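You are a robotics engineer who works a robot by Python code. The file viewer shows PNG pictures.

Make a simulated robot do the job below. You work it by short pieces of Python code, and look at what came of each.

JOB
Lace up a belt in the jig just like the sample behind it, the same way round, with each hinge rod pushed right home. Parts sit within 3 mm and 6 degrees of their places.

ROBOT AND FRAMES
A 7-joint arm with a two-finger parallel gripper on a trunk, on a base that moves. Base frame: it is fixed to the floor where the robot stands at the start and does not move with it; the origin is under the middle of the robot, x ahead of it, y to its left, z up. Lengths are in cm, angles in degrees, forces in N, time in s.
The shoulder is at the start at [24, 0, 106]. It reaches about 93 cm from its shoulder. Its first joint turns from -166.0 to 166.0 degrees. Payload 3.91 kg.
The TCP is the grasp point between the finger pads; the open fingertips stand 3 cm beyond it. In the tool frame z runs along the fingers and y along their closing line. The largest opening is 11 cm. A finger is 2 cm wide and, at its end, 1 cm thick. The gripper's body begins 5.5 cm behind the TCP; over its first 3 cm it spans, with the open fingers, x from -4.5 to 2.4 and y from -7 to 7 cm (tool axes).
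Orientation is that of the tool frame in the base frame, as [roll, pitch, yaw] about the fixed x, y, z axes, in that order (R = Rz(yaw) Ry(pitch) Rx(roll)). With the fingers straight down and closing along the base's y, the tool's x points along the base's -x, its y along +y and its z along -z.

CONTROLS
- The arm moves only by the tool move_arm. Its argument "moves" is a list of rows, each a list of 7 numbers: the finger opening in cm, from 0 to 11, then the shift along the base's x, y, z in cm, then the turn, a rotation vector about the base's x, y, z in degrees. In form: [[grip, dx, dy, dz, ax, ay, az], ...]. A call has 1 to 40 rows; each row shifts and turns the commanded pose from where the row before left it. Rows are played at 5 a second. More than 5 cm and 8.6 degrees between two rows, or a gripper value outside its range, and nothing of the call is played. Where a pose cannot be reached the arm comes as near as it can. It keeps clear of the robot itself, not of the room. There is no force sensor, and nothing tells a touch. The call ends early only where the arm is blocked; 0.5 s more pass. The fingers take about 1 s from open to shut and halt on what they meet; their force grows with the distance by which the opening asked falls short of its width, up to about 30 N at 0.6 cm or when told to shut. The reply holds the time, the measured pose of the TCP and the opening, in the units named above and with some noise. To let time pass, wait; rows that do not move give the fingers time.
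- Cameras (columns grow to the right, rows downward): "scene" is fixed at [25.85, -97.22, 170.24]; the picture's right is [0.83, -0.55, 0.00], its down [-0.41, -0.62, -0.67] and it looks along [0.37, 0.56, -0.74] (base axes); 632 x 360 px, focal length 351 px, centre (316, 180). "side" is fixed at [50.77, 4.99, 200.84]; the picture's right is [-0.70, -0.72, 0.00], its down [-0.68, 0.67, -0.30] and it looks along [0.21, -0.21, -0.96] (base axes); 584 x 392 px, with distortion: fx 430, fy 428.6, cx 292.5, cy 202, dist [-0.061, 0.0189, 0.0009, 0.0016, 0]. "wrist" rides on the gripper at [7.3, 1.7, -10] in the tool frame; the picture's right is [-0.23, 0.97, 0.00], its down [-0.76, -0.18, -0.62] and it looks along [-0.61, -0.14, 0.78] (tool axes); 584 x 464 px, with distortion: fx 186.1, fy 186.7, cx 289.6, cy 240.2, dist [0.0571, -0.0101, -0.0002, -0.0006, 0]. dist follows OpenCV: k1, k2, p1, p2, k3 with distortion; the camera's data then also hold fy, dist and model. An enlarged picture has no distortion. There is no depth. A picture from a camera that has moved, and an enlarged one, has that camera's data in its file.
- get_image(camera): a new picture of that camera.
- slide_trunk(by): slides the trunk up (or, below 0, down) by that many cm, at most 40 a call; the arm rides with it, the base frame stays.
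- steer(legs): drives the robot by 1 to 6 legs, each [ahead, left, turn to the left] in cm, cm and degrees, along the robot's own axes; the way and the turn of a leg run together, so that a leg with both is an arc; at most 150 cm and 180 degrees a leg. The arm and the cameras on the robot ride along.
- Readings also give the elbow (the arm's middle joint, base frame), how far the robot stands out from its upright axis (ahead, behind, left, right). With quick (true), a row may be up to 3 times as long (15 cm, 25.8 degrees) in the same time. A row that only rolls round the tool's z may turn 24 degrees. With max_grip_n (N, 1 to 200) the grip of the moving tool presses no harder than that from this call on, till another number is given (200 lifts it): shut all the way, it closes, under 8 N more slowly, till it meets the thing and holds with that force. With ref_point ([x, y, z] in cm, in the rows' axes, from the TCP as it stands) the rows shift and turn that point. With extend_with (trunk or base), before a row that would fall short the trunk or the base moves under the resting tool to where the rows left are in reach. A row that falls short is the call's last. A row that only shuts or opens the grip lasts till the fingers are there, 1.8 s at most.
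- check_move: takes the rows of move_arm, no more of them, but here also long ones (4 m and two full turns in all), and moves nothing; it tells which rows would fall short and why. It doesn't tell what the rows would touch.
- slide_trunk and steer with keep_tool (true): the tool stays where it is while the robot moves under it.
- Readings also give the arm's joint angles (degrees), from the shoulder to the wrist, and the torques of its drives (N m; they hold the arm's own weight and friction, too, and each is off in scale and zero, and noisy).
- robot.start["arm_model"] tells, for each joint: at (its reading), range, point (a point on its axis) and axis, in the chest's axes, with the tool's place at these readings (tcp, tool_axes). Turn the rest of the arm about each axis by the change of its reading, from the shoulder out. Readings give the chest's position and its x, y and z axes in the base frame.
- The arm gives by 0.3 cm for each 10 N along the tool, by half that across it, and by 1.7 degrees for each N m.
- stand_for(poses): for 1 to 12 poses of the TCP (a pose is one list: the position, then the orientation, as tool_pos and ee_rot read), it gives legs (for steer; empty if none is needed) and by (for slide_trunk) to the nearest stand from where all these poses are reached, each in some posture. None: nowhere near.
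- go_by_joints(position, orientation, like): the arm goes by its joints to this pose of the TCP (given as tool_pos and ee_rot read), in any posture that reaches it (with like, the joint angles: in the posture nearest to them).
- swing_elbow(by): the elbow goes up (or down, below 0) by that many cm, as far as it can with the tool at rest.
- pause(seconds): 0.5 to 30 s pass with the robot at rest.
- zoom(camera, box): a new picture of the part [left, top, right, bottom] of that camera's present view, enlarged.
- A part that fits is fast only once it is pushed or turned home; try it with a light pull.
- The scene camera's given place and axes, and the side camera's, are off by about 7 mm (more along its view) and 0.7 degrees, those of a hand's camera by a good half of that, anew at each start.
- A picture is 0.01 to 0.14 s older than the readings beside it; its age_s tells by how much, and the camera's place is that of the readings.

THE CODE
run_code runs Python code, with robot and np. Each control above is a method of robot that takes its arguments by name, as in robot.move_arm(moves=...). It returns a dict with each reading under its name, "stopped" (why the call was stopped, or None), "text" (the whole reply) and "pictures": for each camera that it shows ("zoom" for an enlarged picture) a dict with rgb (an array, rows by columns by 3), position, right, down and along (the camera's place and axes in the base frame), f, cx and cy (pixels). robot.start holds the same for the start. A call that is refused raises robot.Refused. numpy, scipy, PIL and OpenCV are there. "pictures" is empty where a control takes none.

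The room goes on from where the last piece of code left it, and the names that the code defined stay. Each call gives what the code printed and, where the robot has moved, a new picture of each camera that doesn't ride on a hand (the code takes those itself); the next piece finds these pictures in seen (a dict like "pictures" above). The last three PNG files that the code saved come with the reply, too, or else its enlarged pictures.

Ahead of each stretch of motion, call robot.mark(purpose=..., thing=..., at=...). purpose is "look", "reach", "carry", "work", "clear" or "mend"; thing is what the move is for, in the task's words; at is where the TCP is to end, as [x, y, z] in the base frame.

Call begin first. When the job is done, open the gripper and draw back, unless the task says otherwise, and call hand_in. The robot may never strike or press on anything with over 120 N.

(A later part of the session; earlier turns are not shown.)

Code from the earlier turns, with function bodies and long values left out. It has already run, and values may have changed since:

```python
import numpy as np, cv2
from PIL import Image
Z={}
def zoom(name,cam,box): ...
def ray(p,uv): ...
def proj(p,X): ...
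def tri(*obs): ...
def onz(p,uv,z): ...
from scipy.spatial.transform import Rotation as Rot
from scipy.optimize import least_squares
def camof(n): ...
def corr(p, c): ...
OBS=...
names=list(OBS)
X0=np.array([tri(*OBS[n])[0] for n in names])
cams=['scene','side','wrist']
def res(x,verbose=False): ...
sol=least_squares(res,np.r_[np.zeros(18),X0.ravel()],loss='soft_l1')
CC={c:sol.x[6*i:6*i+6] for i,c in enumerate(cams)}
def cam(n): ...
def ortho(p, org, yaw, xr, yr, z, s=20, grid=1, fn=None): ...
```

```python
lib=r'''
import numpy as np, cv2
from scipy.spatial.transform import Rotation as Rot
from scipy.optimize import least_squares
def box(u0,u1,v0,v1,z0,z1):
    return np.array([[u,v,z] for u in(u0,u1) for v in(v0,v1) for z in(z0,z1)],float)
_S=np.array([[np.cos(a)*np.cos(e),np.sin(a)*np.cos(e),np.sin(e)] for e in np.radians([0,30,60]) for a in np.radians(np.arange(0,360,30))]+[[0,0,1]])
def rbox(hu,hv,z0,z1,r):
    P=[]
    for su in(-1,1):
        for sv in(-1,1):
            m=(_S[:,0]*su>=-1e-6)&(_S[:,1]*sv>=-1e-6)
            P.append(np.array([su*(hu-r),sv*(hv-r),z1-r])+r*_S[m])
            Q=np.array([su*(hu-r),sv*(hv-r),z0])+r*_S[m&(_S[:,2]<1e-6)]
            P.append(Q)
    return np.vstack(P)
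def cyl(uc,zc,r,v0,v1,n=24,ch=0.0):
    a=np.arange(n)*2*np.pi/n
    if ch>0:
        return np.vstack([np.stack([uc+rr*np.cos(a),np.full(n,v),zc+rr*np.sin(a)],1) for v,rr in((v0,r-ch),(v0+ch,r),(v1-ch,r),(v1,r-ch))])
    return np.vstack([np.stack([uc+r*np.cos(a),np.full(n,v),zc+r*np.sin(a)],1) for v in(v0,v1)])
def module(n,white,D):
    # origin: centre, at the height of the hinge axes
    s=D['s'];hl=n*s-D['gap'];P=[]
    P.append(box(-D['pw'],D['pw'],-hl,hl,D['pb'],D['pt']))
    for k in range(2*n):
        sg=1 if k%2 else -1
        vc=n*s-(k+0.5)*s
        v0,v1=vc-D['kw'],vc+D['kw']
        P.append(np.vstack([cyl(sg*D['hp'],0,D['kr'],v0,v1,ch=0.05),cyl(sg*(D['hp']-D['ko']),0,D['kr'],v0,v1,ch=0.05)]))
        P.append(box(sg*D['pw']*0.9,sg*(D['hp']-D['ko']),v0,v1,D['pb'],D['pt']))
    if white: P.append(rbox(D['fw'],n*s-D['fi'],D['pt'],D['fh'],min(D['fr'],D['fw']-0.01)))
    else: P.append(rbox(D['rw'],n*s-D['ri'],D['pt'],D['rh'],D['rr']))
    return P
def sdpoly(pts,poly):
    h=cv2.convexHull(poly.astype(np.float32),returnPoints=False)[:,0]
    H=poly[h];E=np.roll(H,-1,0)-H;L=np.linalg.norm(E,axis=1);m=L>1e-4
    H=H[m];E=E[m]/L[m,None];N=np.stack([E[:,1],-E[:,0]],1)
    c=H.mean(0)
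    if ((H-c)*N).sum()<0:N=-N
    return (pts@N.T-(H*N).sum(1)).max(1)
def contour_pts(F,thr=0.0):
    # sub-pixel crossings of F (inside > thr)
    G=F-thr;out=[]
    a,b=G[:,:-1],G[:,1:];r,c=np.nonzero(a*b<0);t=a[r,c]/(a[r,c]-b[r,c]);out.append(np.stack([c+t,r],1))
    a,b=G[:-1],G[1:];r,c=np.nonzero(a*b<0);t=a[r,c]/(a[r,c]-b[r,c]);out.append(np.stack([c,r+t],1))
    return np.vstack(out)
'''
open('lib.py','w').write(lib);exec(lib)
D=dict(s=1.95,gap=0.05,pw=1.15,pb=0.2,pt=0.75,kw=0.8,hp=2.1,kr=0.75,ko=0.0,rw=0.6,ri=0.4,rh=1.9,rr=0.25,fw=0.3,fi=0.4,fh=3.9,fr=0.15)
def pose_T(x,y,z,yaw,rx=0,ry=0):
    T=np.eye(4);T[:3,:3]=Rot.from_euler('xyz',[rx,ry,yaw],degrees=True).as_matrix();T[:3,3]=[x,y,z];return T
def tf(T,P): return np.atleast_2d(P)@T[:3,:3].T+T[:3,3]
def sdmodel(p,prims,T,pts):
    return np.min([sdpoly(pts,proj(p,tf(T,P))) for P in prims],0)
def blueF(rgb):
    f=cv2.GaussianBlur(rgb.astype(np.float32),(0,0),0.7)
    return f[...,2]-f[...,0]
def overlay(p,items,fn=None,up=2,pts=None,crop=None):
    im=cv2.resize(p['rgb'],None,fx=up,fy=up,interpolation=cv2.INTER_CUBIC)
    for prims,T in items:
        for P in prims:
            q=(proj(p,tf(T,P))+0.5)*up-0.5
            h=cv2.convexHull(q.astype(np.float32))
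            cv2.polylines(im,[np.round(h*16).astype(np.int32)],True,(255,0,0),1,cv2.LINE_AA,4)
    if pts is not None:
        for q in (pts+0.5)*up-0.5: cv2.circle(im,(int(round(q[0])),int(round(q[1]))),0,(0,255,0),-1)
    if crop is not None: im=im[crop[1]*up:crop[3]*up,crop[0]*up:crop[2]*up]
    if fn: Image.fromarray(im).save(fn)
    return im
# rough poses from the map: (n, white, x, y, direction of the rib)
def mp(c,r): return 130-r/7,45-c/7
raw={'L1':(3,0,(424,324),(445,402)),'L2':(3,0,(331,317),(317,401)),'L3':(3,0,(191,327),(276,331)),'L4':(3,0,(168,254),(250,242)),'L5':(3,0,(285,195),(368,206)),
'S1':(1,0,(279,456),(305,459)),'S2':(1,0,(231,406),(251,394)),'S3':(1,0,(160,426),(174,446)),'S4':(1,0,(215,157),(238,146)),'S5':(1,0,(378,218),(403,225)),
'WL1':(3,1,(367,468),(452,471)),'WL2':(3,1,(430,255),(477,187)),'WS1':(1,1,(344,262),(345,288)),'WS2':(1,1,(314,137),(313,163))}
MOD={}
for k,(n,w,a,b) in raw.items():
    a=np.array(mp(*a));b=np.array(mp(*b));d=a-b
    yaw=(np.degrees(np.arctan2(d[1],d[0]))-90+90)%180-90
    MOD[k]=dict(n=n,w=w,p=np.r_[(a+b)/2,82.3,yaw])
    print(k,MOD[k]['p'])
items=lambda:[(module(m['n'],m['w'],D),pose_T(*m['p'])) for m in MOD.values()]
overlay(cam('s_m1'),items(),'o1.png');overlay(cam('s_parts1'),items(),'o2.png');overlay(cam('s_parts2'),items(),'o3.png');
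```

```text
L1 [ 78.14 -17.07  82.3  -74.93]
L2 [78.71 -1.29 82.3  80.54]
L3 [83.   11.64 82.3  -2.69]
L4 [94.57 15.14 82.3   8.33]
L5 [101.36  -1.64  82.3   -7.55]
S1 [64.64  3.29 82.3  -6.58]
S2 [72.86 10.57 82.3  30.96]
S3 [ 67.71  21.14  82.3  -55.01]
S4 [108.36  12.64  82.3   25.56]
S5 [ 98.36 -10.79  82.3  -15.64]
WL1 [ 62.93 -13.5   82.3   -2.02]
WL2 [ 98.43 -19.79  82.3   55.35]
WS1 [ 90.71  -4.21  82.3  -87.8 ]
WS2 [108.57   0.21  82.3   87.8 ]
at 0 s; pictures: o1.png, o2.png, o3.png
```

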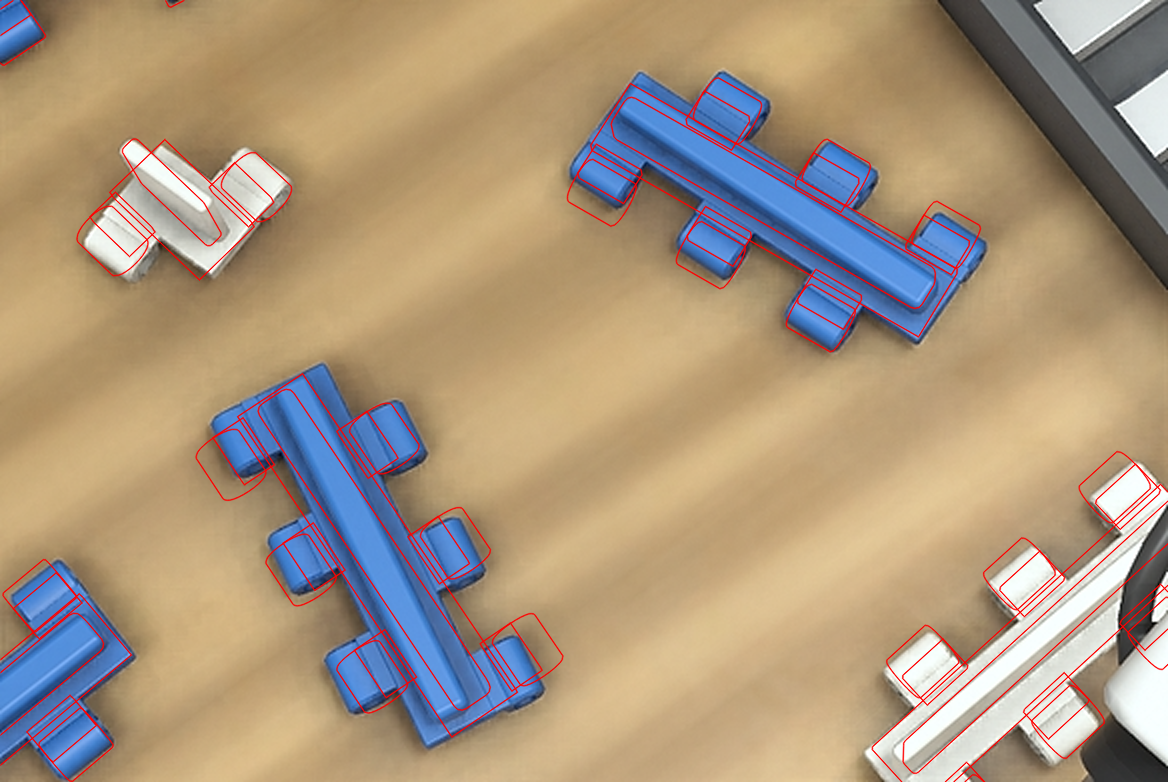

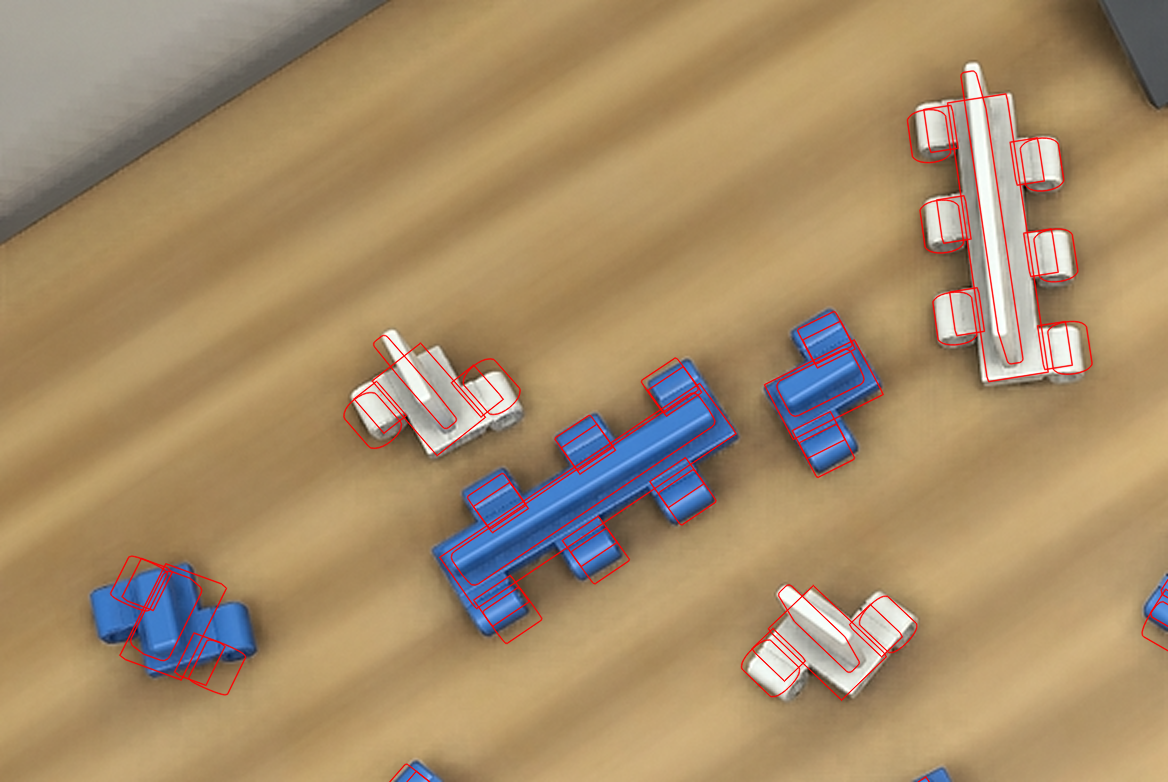

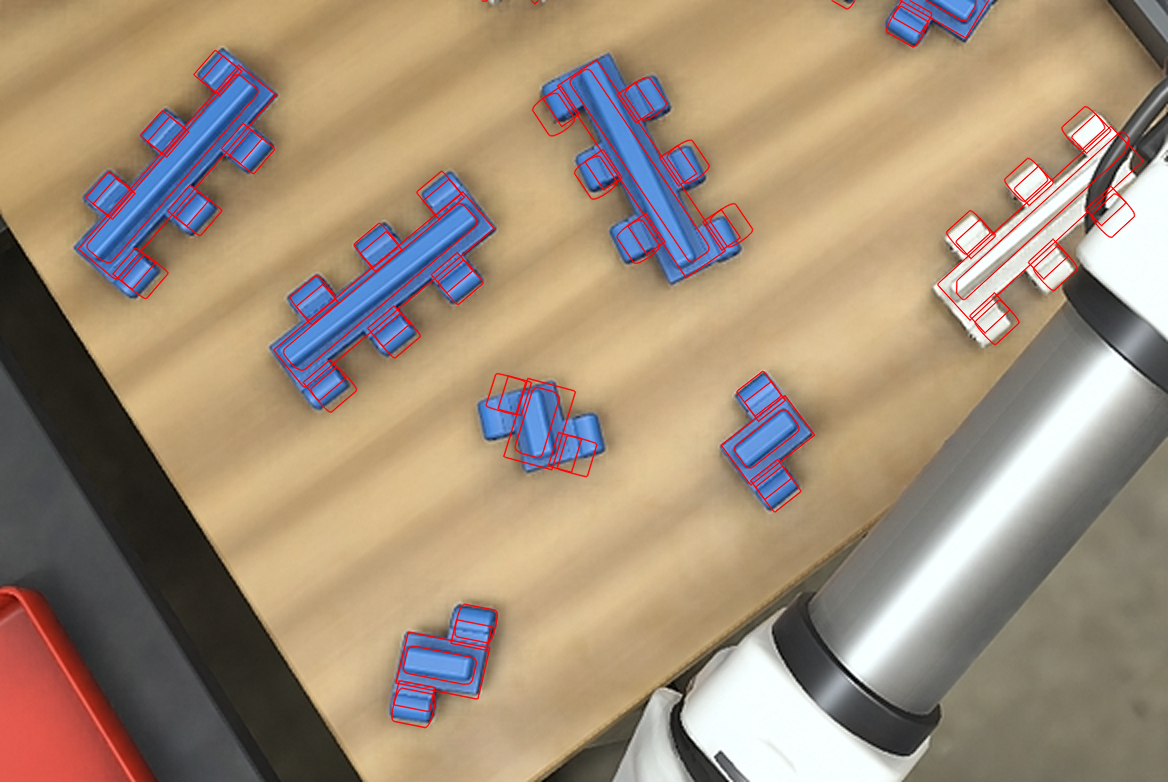

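```python
def edge_pts(p,white=False):
    f=cv2.GaussianBlur(p['rgb'].astype(np.float32),(0,0),0.7)
    if not white:
        F=f[...,2]-f[...,0]
        pts=contour_pts(F,8)
        ok=(cv2.dilate(F,np.ones((7,7)))>35)&(cv2.erode(F,np.ones((7,7)))<-25)
    else:
        F=f[...,2]/(f[...,0]+1)
        pts=contour_pts(F,0.70)
        ok=(cv2.dilate(F,np.ones((7,7)))>0.78)&(cv2.erode(F,np.ones((7,7)))<0.62)&(cv2.dilate(F,np.ones((7,7)))<1.15)
    i=np.round(pts).astype(int)
    return pts[ok[i[:,1],i[:,0]]]
def assoc(p,pts,prims,T,tol_cm,nmax=150):
    c=proj(p,T[:3,3])[0];dist=(T[:3,3]-p['position'])@p['along'];sc=p['f']/dist
    q=pts[np.linalg.norm(pts-c,axis=1)<9*sc]
    if len(q)<10:return q[:0]
    d=sdmodel(p,prims,T,q)
    q=q[np.abs(d)<tol_cm*sc]
    if len(q)>nmax:q=q[np.random.RandomState(0).choice(len(q),nmax,replace=False)]
    return q
MOD['S2']['p'][3]=55;MOD['S4']['p'][3]=50
EP={}
def ep(n,w):
    if (n,w) not in EP: EP[(n,w)]=edge_pts(Z[n],w)
    return EP[(n,w)]
# first: each module alone in the side camera
for k,m in MOD.items():
    pr=module(m['n'],m['w'],D)
    for tol in(0.8,0.5,0.3):
        ob=[(cam(n),assoc(cam(n),ep(n,m['w']),pr,pose_T(*m['p']),tol)) for n in('s_parts1','s_parts2','s_m1')]
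        ob=[o for o in ob if len(o[1])>30]
        f=lambda x:np.concatenate([sdmodel(p,pr,pose_T(x[0],x[1],82.3,x[2]),q) for p,q in ob])
        s=least_squares(f,m['p'][[0,1,3]],loss='soft_l1',diff_step=None,x_scale=[1,1,10])
        m['p'][[0,1,3]]=s.x
    print(k,m['p'],np.std(s.fun))
overlay(cam('c_m2'),items(),'o1.png');overlay(cam('c_m1'),items(),'o2.png');overlay(cam('w_m1'),items(),'o3.png');
```

```text
L1 [ 78.15 -17.25  82.3  -79.54] 1.6135606564098106
L2 [78.79 -1.26 82.3  72.47] 1.5065869479110223
L3 [83.07 11.53 82.3  -5.39] 1.463892230479196
L4 [94.69 14.97 82.3   5.86] 1.0597177488531393
L5 [101.5   -1.79  82.3  -10.58] 1.4348797039009937
S1 [64.69  3.34 82.3  -8.38] 1.0127954341671996
S2 [72.8  10.64 82.3  59.83] 0.7818045374399126
S3 [ 67.84  21.15  82.3  -54.49] 0.8632906308403864
S4 [108.54  12.72  82.3   61.58] 0.9117190448029394
S5 [ 98.48 -10.82  82.3  -13.04] 1.0502482460869076
WL1 [ 62.71 -13.06  82.3   -6.31] 0.5158385983393016
WL2 [ 98.41 -19.76  82.3   52.64] 1.289310664659162
WS1 [ 90.61  -4.29  82.3  -82.87] 1.1889764168300299
WS2 [108.38   0.11  82.3   74.93] 1.0764761937925673
at 0 s; pictures: o1.png, o2.png, o3.png
```

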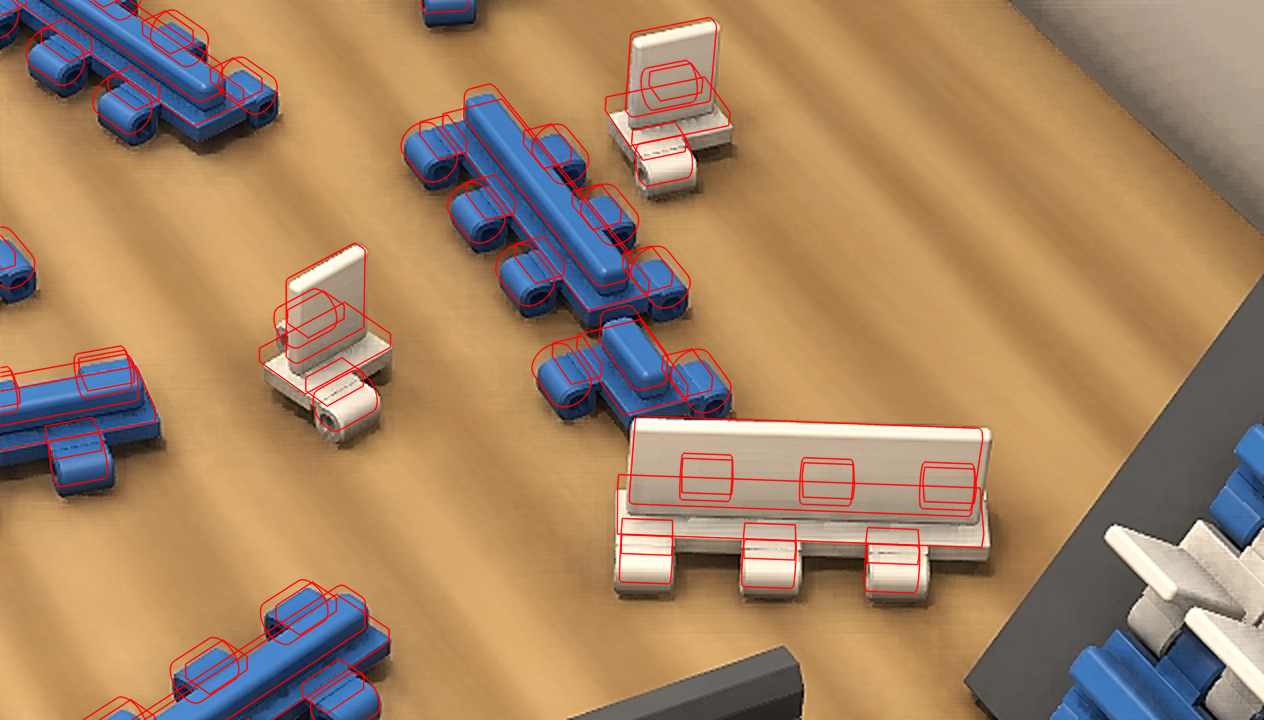

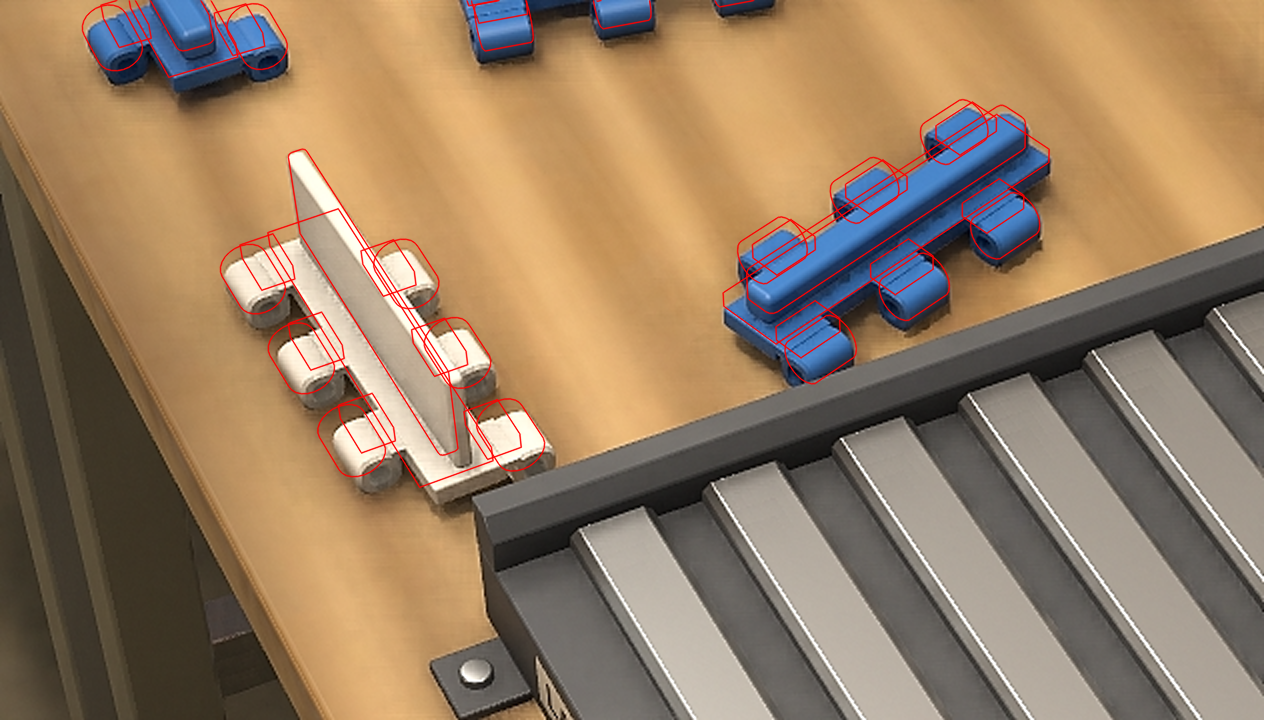

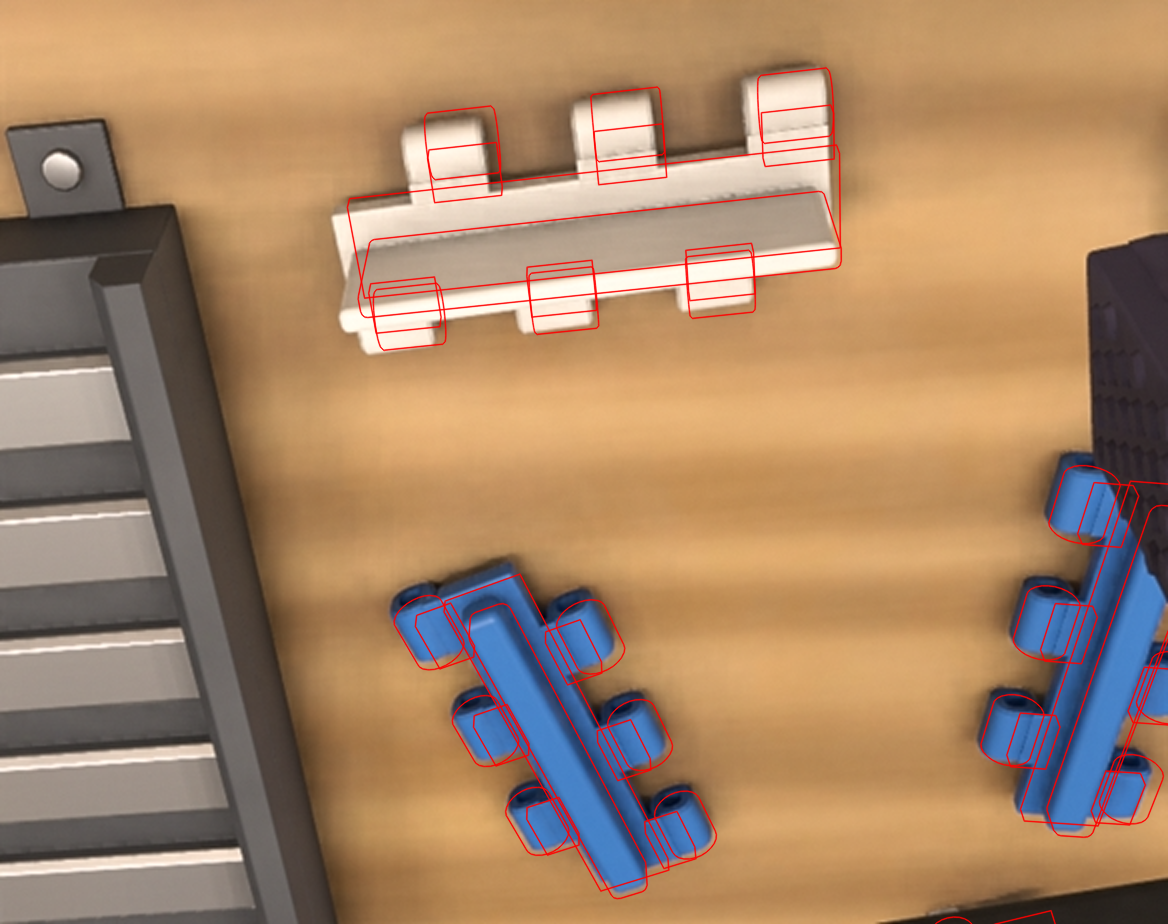

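```python
import time
OBS.pop('wf2',None)
for k in('wf1','ws1','ws2','wn'):OBS.pop(k,None)
names=list(OBS)
PT={n:tri(*[(cam(i),uv) for i,uv in OBS[n]])[0] for n in names}
ZH=82.0
IMS=['s_parts1','s_parts2','s_m1','s_corner','c_m1','c_m2','c_grip','c_parts','w_m1','w_m2','w_corner']
Dk=['s','gap','pw','pb','pt','kw','hp','kr','rw','ri','rh','rr','fw','fi','fh']
mk=list(MOD)
def joint(tol,nfev=6):
    global ZH
    ob=[]
    for n in IMS:
        p=cam(n)
        for k,m in MOD.items():
            T=pose_T(m['p'][0],m['p'][1],ZH,m['p'][3]);c=proj(p,T[:3,3])[0]
            if not(0<c[0]<p['rgb'].shape[1] and 0<c[1]<p['rgb'].shape[0]):continue
            q=assoc(p,ep(n,m['w']),module(m['n'],m['w'],D),T,tol,80)
            if len(q)>25:ob.append((n,k,q))
    x0=np.r_[np.concatenate([CC[c] for c in cams]),[D[k] for k in Dk],ZH,np.concatenate([MOD[k]['p'][[0,1,3]] for k in mk]),np.concatenate([PT[n] for n in names])]
    i1=18+len(Dk);i2=i1+1+3*len(mk)
    def f(x,S=None):
        C={c:x[6*i:6*i+6] for i,c in enumerate(cams)}
        d=dict(D);d.update(zip(Dk,x[18:i1]));zh=x[i1]
        M=x[i1+1:i2].reshape(-1,3);X=x[i2:].reshape(-1,3)
        cp={n:corr(Z[n],C[camof(n)]) for n in Z}
        pr={(n,w):module(n,w,d) for n in(1,3) for w in(0,1)}
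        r=[]
        for n,k,q in ob:
            j=mk.index(k);m=MOD[k]
            r.append(sdmodel(cp[n],pr[(m['n'],m['w'])],pose_T(M[j,0],M[j,1],zh,M[j,2]),q)/(2.5 if m['w'] else 1.5))
            if S is not None:
                ci=cams.index(camof(n));S.append((len(q),list(range(6*ci,6*ci+6))+list(range(18,i1+1))+list(range(i1+1+3*j,i1+4+3*j))))
        for j,(n,P) in enumerate(zip(names,X)):
            for im,uv in OBS[n]:
                r.append((proj(cp[im],P)[0]-uv)/0.7)
                if S is not None:
                    ci=cams.index(camof(im));S.append((2,list(range(6*ci,6*ci+6))+list(range(i2+3*j,i2+3*j+3))))
        for i,(c,s) in enumerate(zip(cams,[0.6,0.6,0.3])):
            r.append(C[c]/np.array([s,s,s*1.5,s,s,s]))
            if S is not None:S.append((6,list(range(6*i,6*i+6))))
        r.append((X[1:4,2]-X[0,2])/0.03)
        if S is not None:S.append((3,[i2+2,i2+5,i2+8,i2+11]))
        r.append((x[18:i1]-x0[18:i1])/0.2)
        if S is not None:S.append((len(Dk),list(range(18,i1))))
        return np.concatenate(r)
    S=[];r0=f(x0,S);J=np.zeros((len(r0),len(x0)),bool);a=0
    for n,c in S:J[a:a+n,c]=True;a+=n
    x=gn(f,x0,J,nfev)
    for i,c in enumerate(cams):CC[c]=x[6*i:6*i+6]
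    D.update(zip(Dk,x[18:i1]));ZH=x[i1]
    for j,k in enumerate(mk):MOD[k]['p']=np.array([x[i1+1+3*j],x[i1+2+3*j],ZH,x[i1+3+3*j]])
    for j,n in enumerate(names):PT[n]=x[i2+3*j:i2+3*j+3]
    print(len(ob),np.median(np.abs(f(x))))
def gn(f,x0,J,nit,h=2e-3,cov=None):
    x=x0.copy();groups=[]
    if J is None: groups=[[j] for j in range(len(x))]
    else:
        occ=[]
        for j in range(len(x)):
            for g,o in zip(groups,occ):
                if not (o&J[:,j]).any(): g.append(j);o|=J[:,j];break
            else: groups.append([j]);occ.append(J[:,j].copy())
    for it in range(nit):
        r=f(x);A=np.zeros((len(r),len(x)))
        for g in groups:
            y=x.copy();y[g]+=h;d=(f(y)-r)/h
            for j in g:A[:,j]=d if J is None else d*J[:,j]
        w=1/np.sqrt(1+(r/1.0)**2)
        H=A.T@(A*w[:,None])+1e-6*np.eye(len(x))
        dx=-np.linalg.solve(H,A.T@(w*r));x=x+dx
        if np.abs(dx).max()<2e-3:break
    if cov is not None:cov.append(np.linalg.inv(H))
    return x
t=time.time();joint(0.5,3);print(time.time()-t)
joint(0.2,3)
print(CC,ZH,{k:round(v,3) for k,v in D.items()})
for k,m in MOD.items():print(k,m['p'])
print(PT)
overlay(cam('c_m2'),items(),'o1.png');overlay(cam('w_corner'),items(),'o2.png');overlay(cam('w_m1'),items(),'o3.png');
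```

```text
52 0.19315695367521357
13.621085405349731
52 0.19400453775376866
{'scene': array([-0.13,  0.7 ,  0.26,  0.29,  0.67,  0.55]), 'side': array([-0.05,  0.06,  0.39, -0.09,  0.31,  0.3 ]), 'wrist': array([ 0.35,  0.06, -1.27, -0.46,  0.18, -0.11])} 82.93930270058696 {'s': np.float64(2.004), 'gap': np.float64(0.089), 'pw': np.float64(1.152), 'pb': np.float64(0.044), 'pt': np.float64(0.598), 'kw': np.float64(0.914), 'hp': np.float64(2.005), 'kr': np.float64(0.698), 'ko': 0.0, 'rw': np.float64(0.594), 'ri': np.float64(0.386), 'rh': np.float64(1.874), 'rr': np.float64(0.333), 'fw': np.float64(0.279), 'fi': np.float64(0.422), 'fh': np.float64(4.229), 'fr': 0.15}
L1 [ 77.9  -16.89  82.94 -78.78]
L2 [78.59 -0.97 82.94 72.87]
L3 [82.92 11.88 82.94 -4.99]
L4 [94.49 15.38 82.94  6.36]
L5 [101.26  -1.4   82.94 -11.21]
S1 [64.55  3.65 82.94 -5.53]
S2 [72.63 10.91 82.94 61.85]
S3 [ 67.71  21.39  82.94 -52.95]
S4 [108.3   12.87  82.94  63.29]
S5 [ 98.21 -10.56  82.94 -11.16]
WL1 [ 62.63 -12.89  82.94  -4.4 ]
WL2 [ 98.11 -19.47  82.94  53.16]
WS1 [ 90.38  -4.01  82.94 -80.66]
WS2 [108.1    0.33  82.94  76.6 ]
{'jNR': array([ 57.09, -37.29,  82.69]), 'jNL': array([ 58.75, -24.81,  82.69]), 'rN': array([ 55.21, -72.38,  82.7 ]), 'rF': array([ 80.48, -75.87,  82.69]), 'jcNR': array([ 57.97, -39.86,  85.03]), 'jcFR': array([ 88.66, -44.14,  84.99]), 'tcNL': array([61.91, 28.07, 82.09]), 'tip0': array([ 59.67, -63.95,  84.66]), 'tip1': array([ 63.44, -64.49,  84.65]), 'tip2': array([ 67.24, -65.08,  84.6 ]), 'tip3': array([ 70.99, -65.56,  84.67]), 'tip4': array([ 74.8 , -66.08,  84.66]), 'tip5': array([ 78.54, -66.59,  84.72])}
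at 0 s; pictures: o1.png, o2.png, o3.png
```

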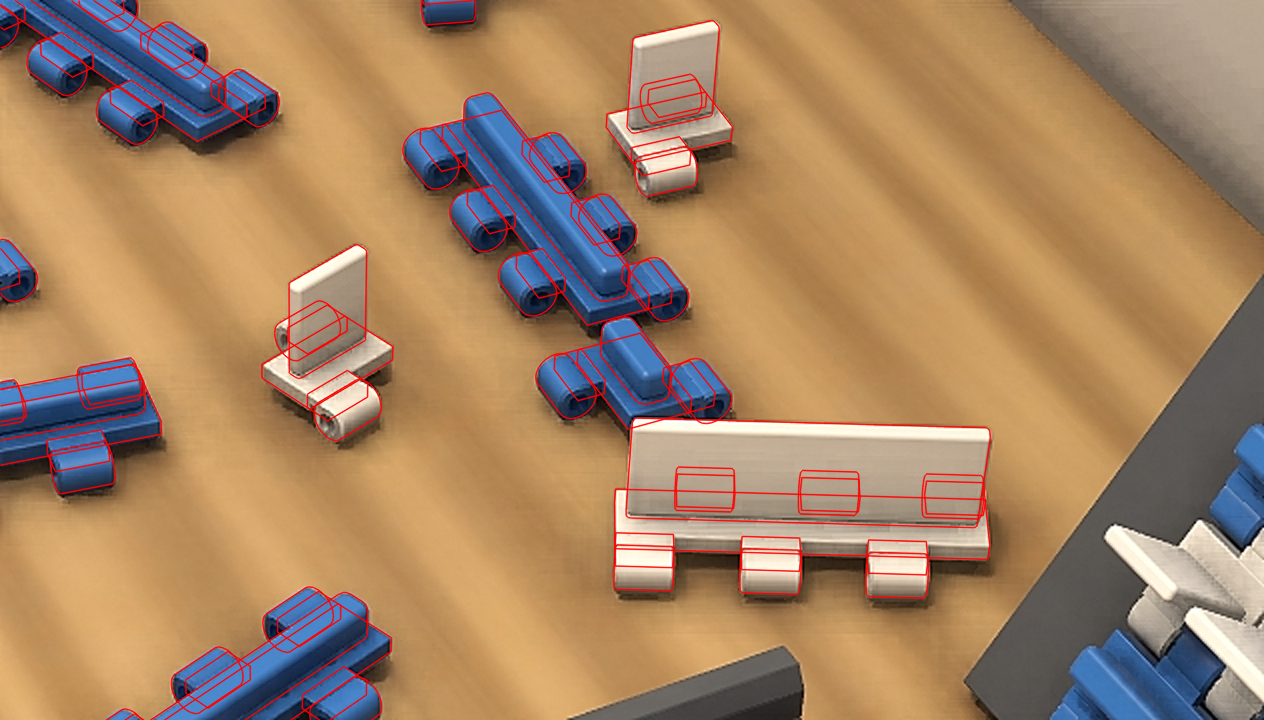

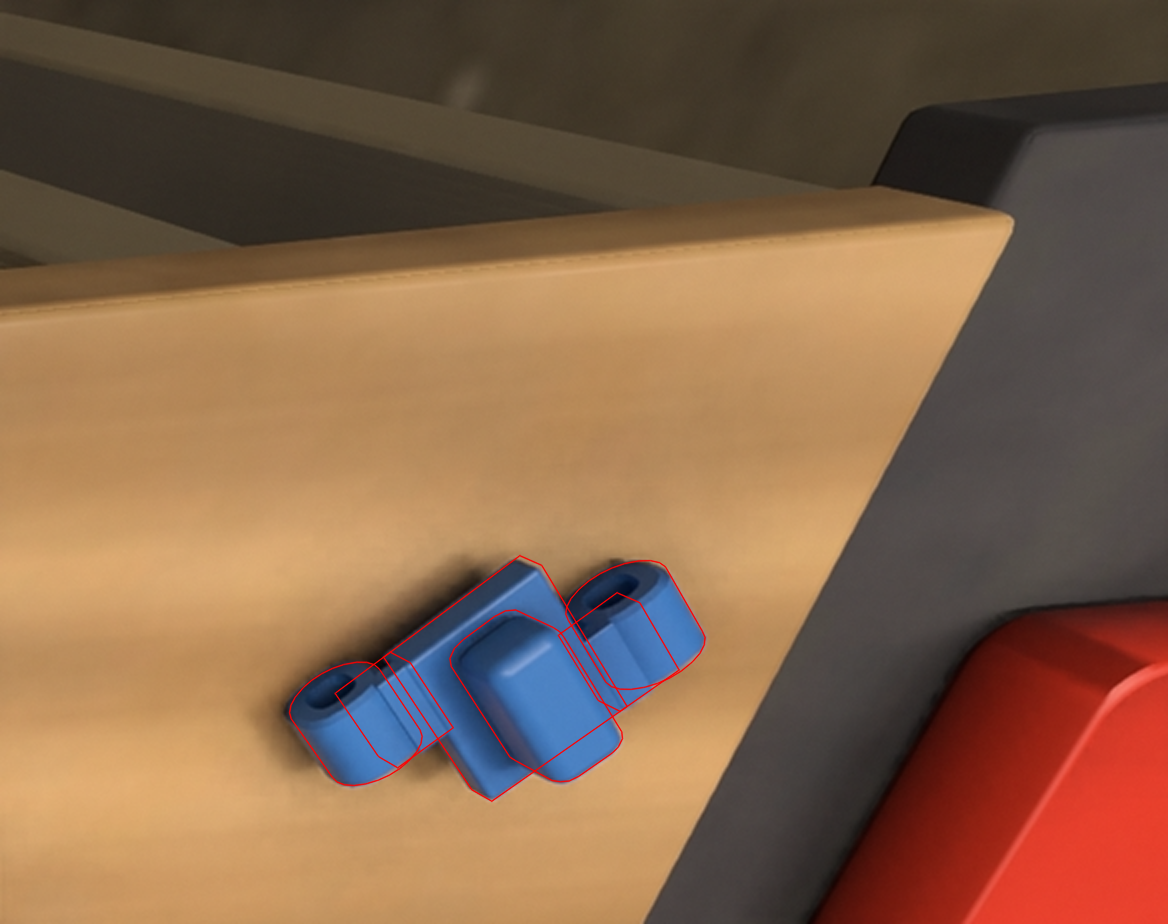

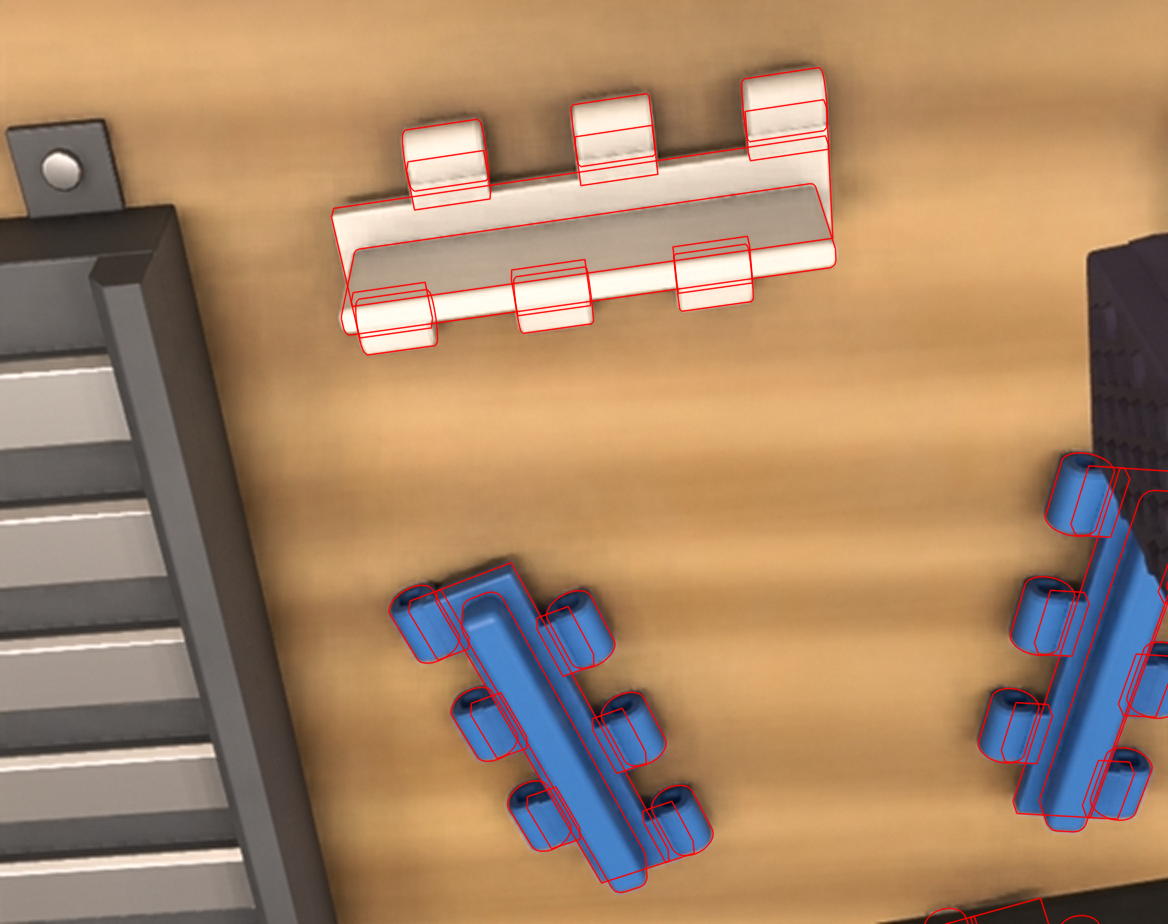

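```python
def up(n,crop,k,fn):
    im=Z[n]['rgb'][crop[1]:crop[3],crop[0]:crop[2]]
    im=cv2.resize(im,None,fx=k,fy=k,interpolation=cv2.INTER_CUBIC)
    im=(255*(im/255.)**0.7).astype(np.uint8)
    for x in range((crop[0]//20+1)*20,crop[2],20):
        c=int((x-crop[0]+0.5)*k);cv2.line(im,(c,0),(c,8),(255,0,0),1);cv2.putText(im,str(x),(c-10,20),0,0.4,(255,0,0),1)
    for y in range((crop[1]//20+1)*20,crop[3],20):
        c=int((y-crop[1]+0.5)*k);cv2.line(im,(0,c),(8,c),(255,0,0),1);cv2.putText(im,str(y),(10,c+4),0,0.4,(255,0,0),1)
    Image.fromarray(im).save(fn)
up('c_jig_a',(140,180,400,340),5,'o1.png')
up('w_jig',(70,60,430,290),4,'o2.png')
up('s_jig_b',(340,20,560,240),5,'o3.png')
```

```text
at 0 s; pictures: o1.png, o2.png, o3.png
```

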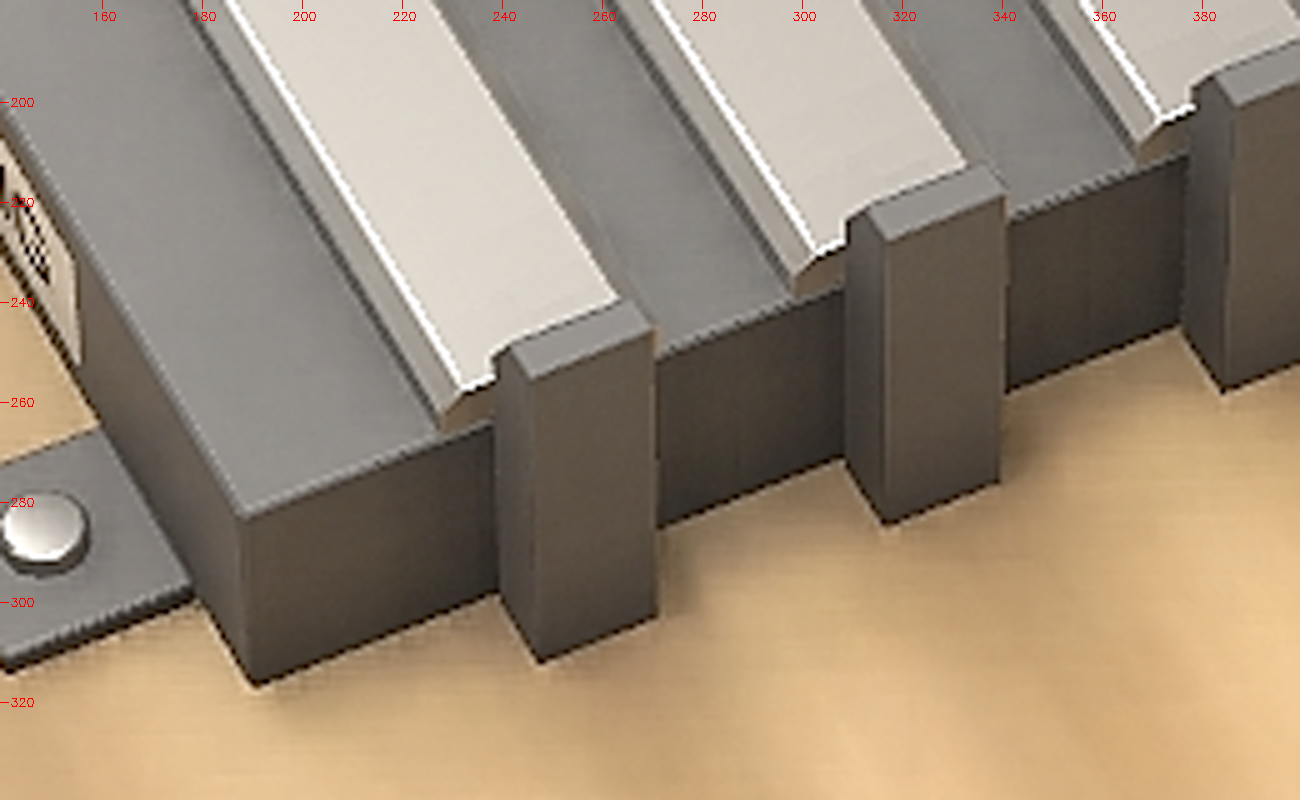

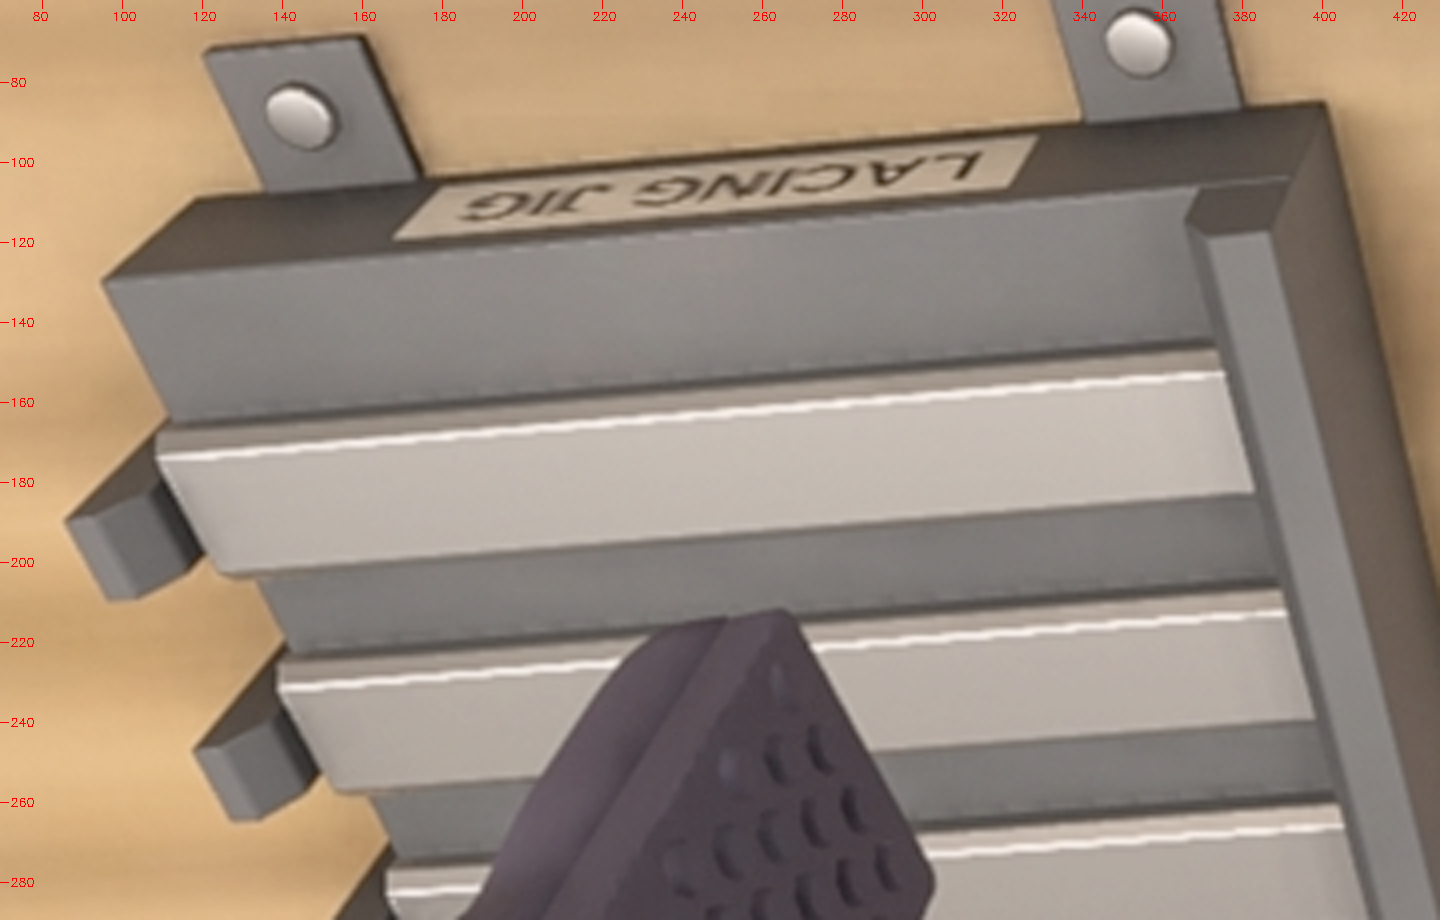

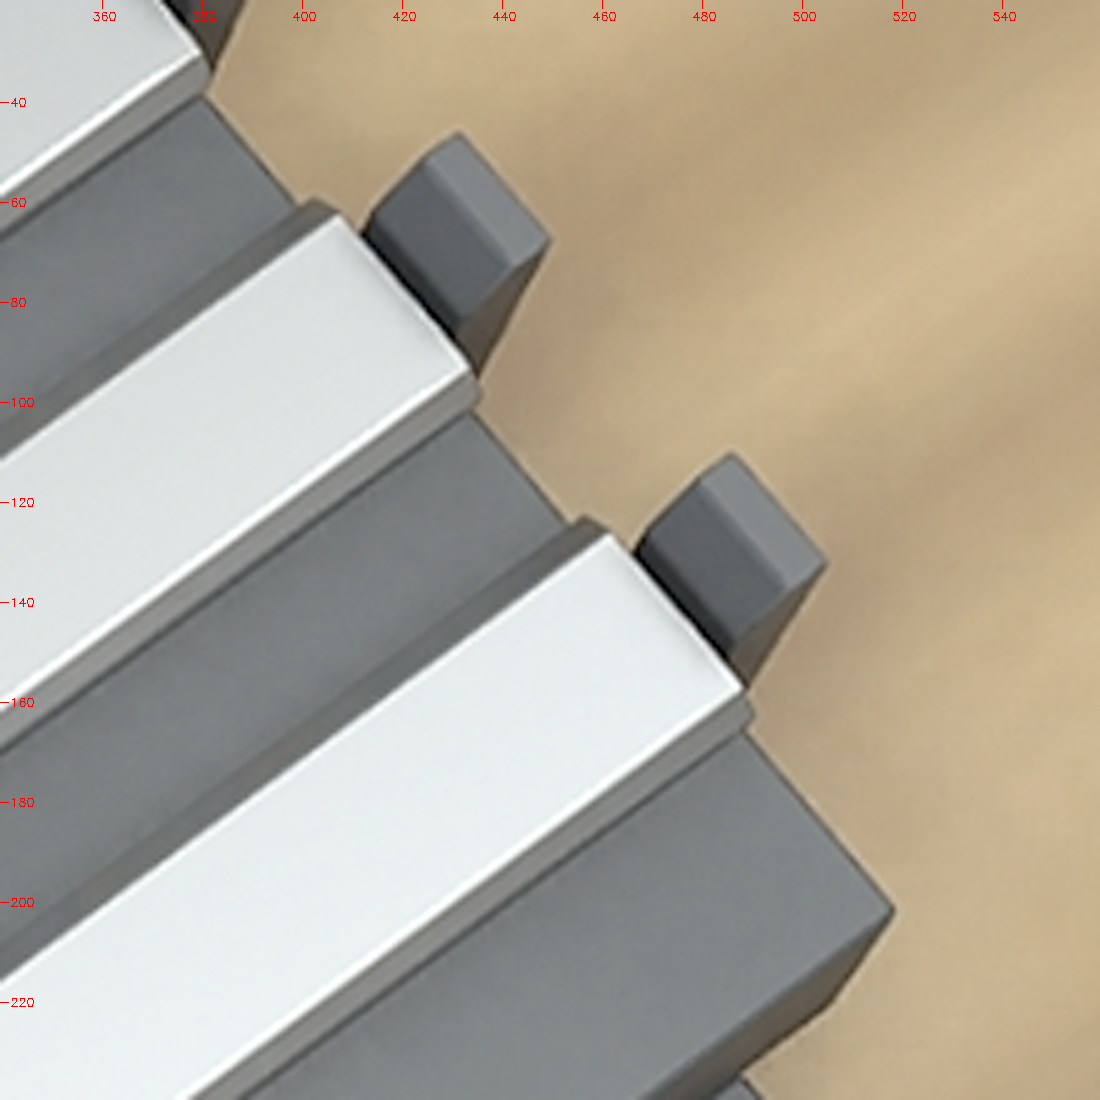

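```python
def U(crop,k):return lambda x,y:(crop[0]+(x+0.5)/k-0.5,crop[1]+(y+0.5)/k-0.5)
a,b,c=U((140,180),5),U((70,60),4),U((340,20),5)
A,B,C_=cam('c_jig_a'),cam('w_jig'),cam('s_jig_b')
jy=np.degrees(np.arctan2(*(PT['jcFR']-PT['jcNR'])[[1,0]]))
O=tri((A,a(245,518)),(B,b(102,280)),(C_,c(895,910)))[0]
TJ=pose_T(*O,jy);Ti=np.linalg.inv(TJ);print(O,jy)
def show(n,*o):
    X,e=tri(*o);print(n,tf(Ti,X)[0],e)
show('base bottom',(A,a(255,686)),(B,b(196,199)),(C_,c(826,1008)))
show('post top outer near',(A,a(531,378)),(B,b(65,520)),(C_,c(828,563)))
show('post top outer far',(A,a(655,328)),(B,b(108,600)),(C_,c(733,451)))
show('post top inner near',(A,a(509,346)),(B,b(97,516)),(C_,c(789,590)))
show('post top inner far',(A,a(632,295)),(B,b(138,598)),(C_,c(696,478)))
show('post chamfer near',(A,a(492,358)),(B,b(148,488)),(C_,c(735,645)))
show('strip top near',(A,a(462,390)),(B,b(158,459)),(C_,c(744,688)))
show('strip ch near',(A,a(441,413)),(B,b(157,431)),(C_,c(753,715)))
show('strip bot near',(A,a(441,431)),(B,b(170,420)),(C_,c(745,730)))
show('strip top far',(B,b(222,572)),(C_,c(608,535)))
def onplane(p,uv,T,ax,val):
    o,d=ray(p,uv);Ti=np.linalg.inv(T);o=tf(Ti,o)[0];d=Ti[:3,:3]@d
    return o+d*(val-o[ax])/d[ax]
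for n,uv in [('f in bot',(1199,184)),('f ch',(1185,217)),('f top in',(1208,236)),('f top out',(1272,230)),('base out top',(1290,176)),('base out bot',(1325,102))]:
    print(n,onplane(B,b(*uv),TJ,0,0))
print(tf(Ti,PT['jcFR']))
up('c_jig_a',(30,10,200,130),6,'o1.png')
```

```text
[ 57.98 -39.88  85.02] -7.945629563675804
base bottom [-0.    0.05 -2.86] [0.02, 0.04, 0.05]
post top outer near [ 2.77 -1.01  1.86] [0.01, 0.02, 0.01]
post top outer far [ 4.13 -1.01  1.88] [0.03, 0.05, 0.02]
post top inner near [ 2.76 -0.53  1.84] [0.01, 0.03, 0.03]
post top inner far [ 4.12 -0.54  1.9 ] [0.02, 0.05, 0.03]
post chamfer near [ 2.75 -0.08  1.14] [0.02, 0.05, 0.03]
strip top near [ 2.45 -0.01  0.74] [0.0, 0.0, 0.01]
strip ch near [ 2.2  -0.01  0.47] [0.02, 0.06, 0.04]
strip bot near [2.19 0.03 0.14] [0.03, 0.05, 0.02]
strip top far [4.4  0.02 0.7 ] [0.0, 0.0]
f in bot [-0.   15.99 -0.2 ]
f ch [ 0.   16.02  0.92]
f top in [ 0.   16.48  1.62]
f top out [ 0.   17.36  1.6 ]
base out top [-0.   17.29 -0.21]
base out bot [ 0.   17.34 -2.88]
[[30.97  0.02 -0.04]]
at 0 s; pictures: o1.png
```

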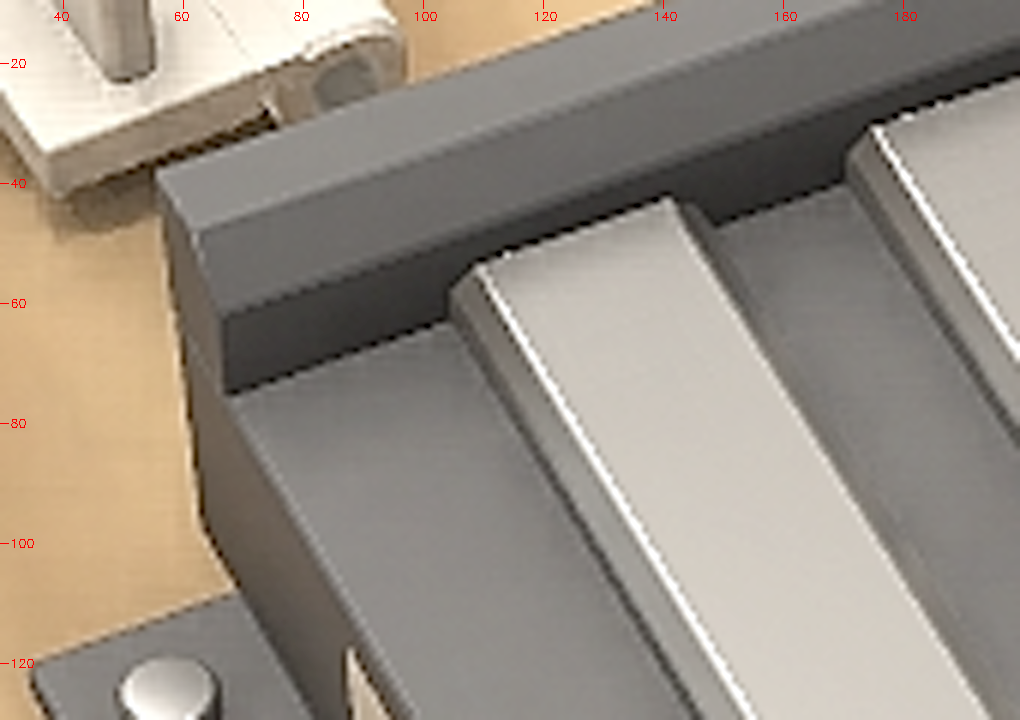

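```python
np.set_printoptions(precision=3,suppress=True,linewidth=150)
for i in range(4):
    r=robot.get_image(camera='wrist');p=r['pictures']['wrist']
    print(r['text'] if i==0 else '',list(r.keys()) if i==0 else '',p['position'],repr(p['along'].tolist()),p['age_s'])
zoom('w_fl','wrist',[140,200,240,300]);zoom('w_fr','wrist',[335,170,445,280])
def fingers(wd):
    return [box(-1,1,wd/2,wd/2+1,0,3),box(-1,1,-wd/2-1,-wd/2,0,3)]
Tt=np.eye(4);Tt[:3,:3]=Rot.from_euler('xyz',robot.start['ee_rot'],degrees=True).as_matrix();Tt[:3,3]=robot.start['tool_pos']
overlay(Z['w_fl'],[(fingers(11),Tt)],'o1.png');overlay(Z['w_fr'],[(fingers(11),Tt)],'o2.png');overlay(cam('c_grip'),[(fingers(11),Tt)],'o3.png',up=4,crop=(130,100,360,350));
```

```text
taken ['stopped', 'text', 'taken', 'pictures'] [ 46.81 -10.59 122.78] [0.6054, -0.1422, -0.783] 0.022
  [ 46.81 -10.59 122.78] [0.6054, -0.1422, -0.783] 0.022
  [ 46.81 -10.59 122.78] [0.6054, -0.1422, -0.783] 0.022
  [ 46.81 -10.59 122.78] [0.6054, -0.1422, -0.783] 0.022
w_fl (462, 584, 3) {'position': array([ 46.81, -10.59, 122.78]), 'right': array([ 0.227,  0.974, -0.001]), 'down': array([ 0.763, -0.177,  0.622]), 'along': array([ 0.605, -0.142, -0.783]), 'f': 870.1, 'cx': 745.5, 'cy': 185.9, 'age_s': 0.022}
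w_fr (462, 584, 3) {'position': array([ 46.81, -10.59, 122.78]), 'right': array([ 0.227,  0.974, -0.001]), 'down': array([ 0.763, -0.177,  0.622]), 'along': array([ 0.605, -0.142, -0.783]), 'f': 791.3, 'cx': -123.8, 'cy': 294.2, 'age_s': 0.022}
at 0 s; pictures: o1.png, o2.png, o3.png
```

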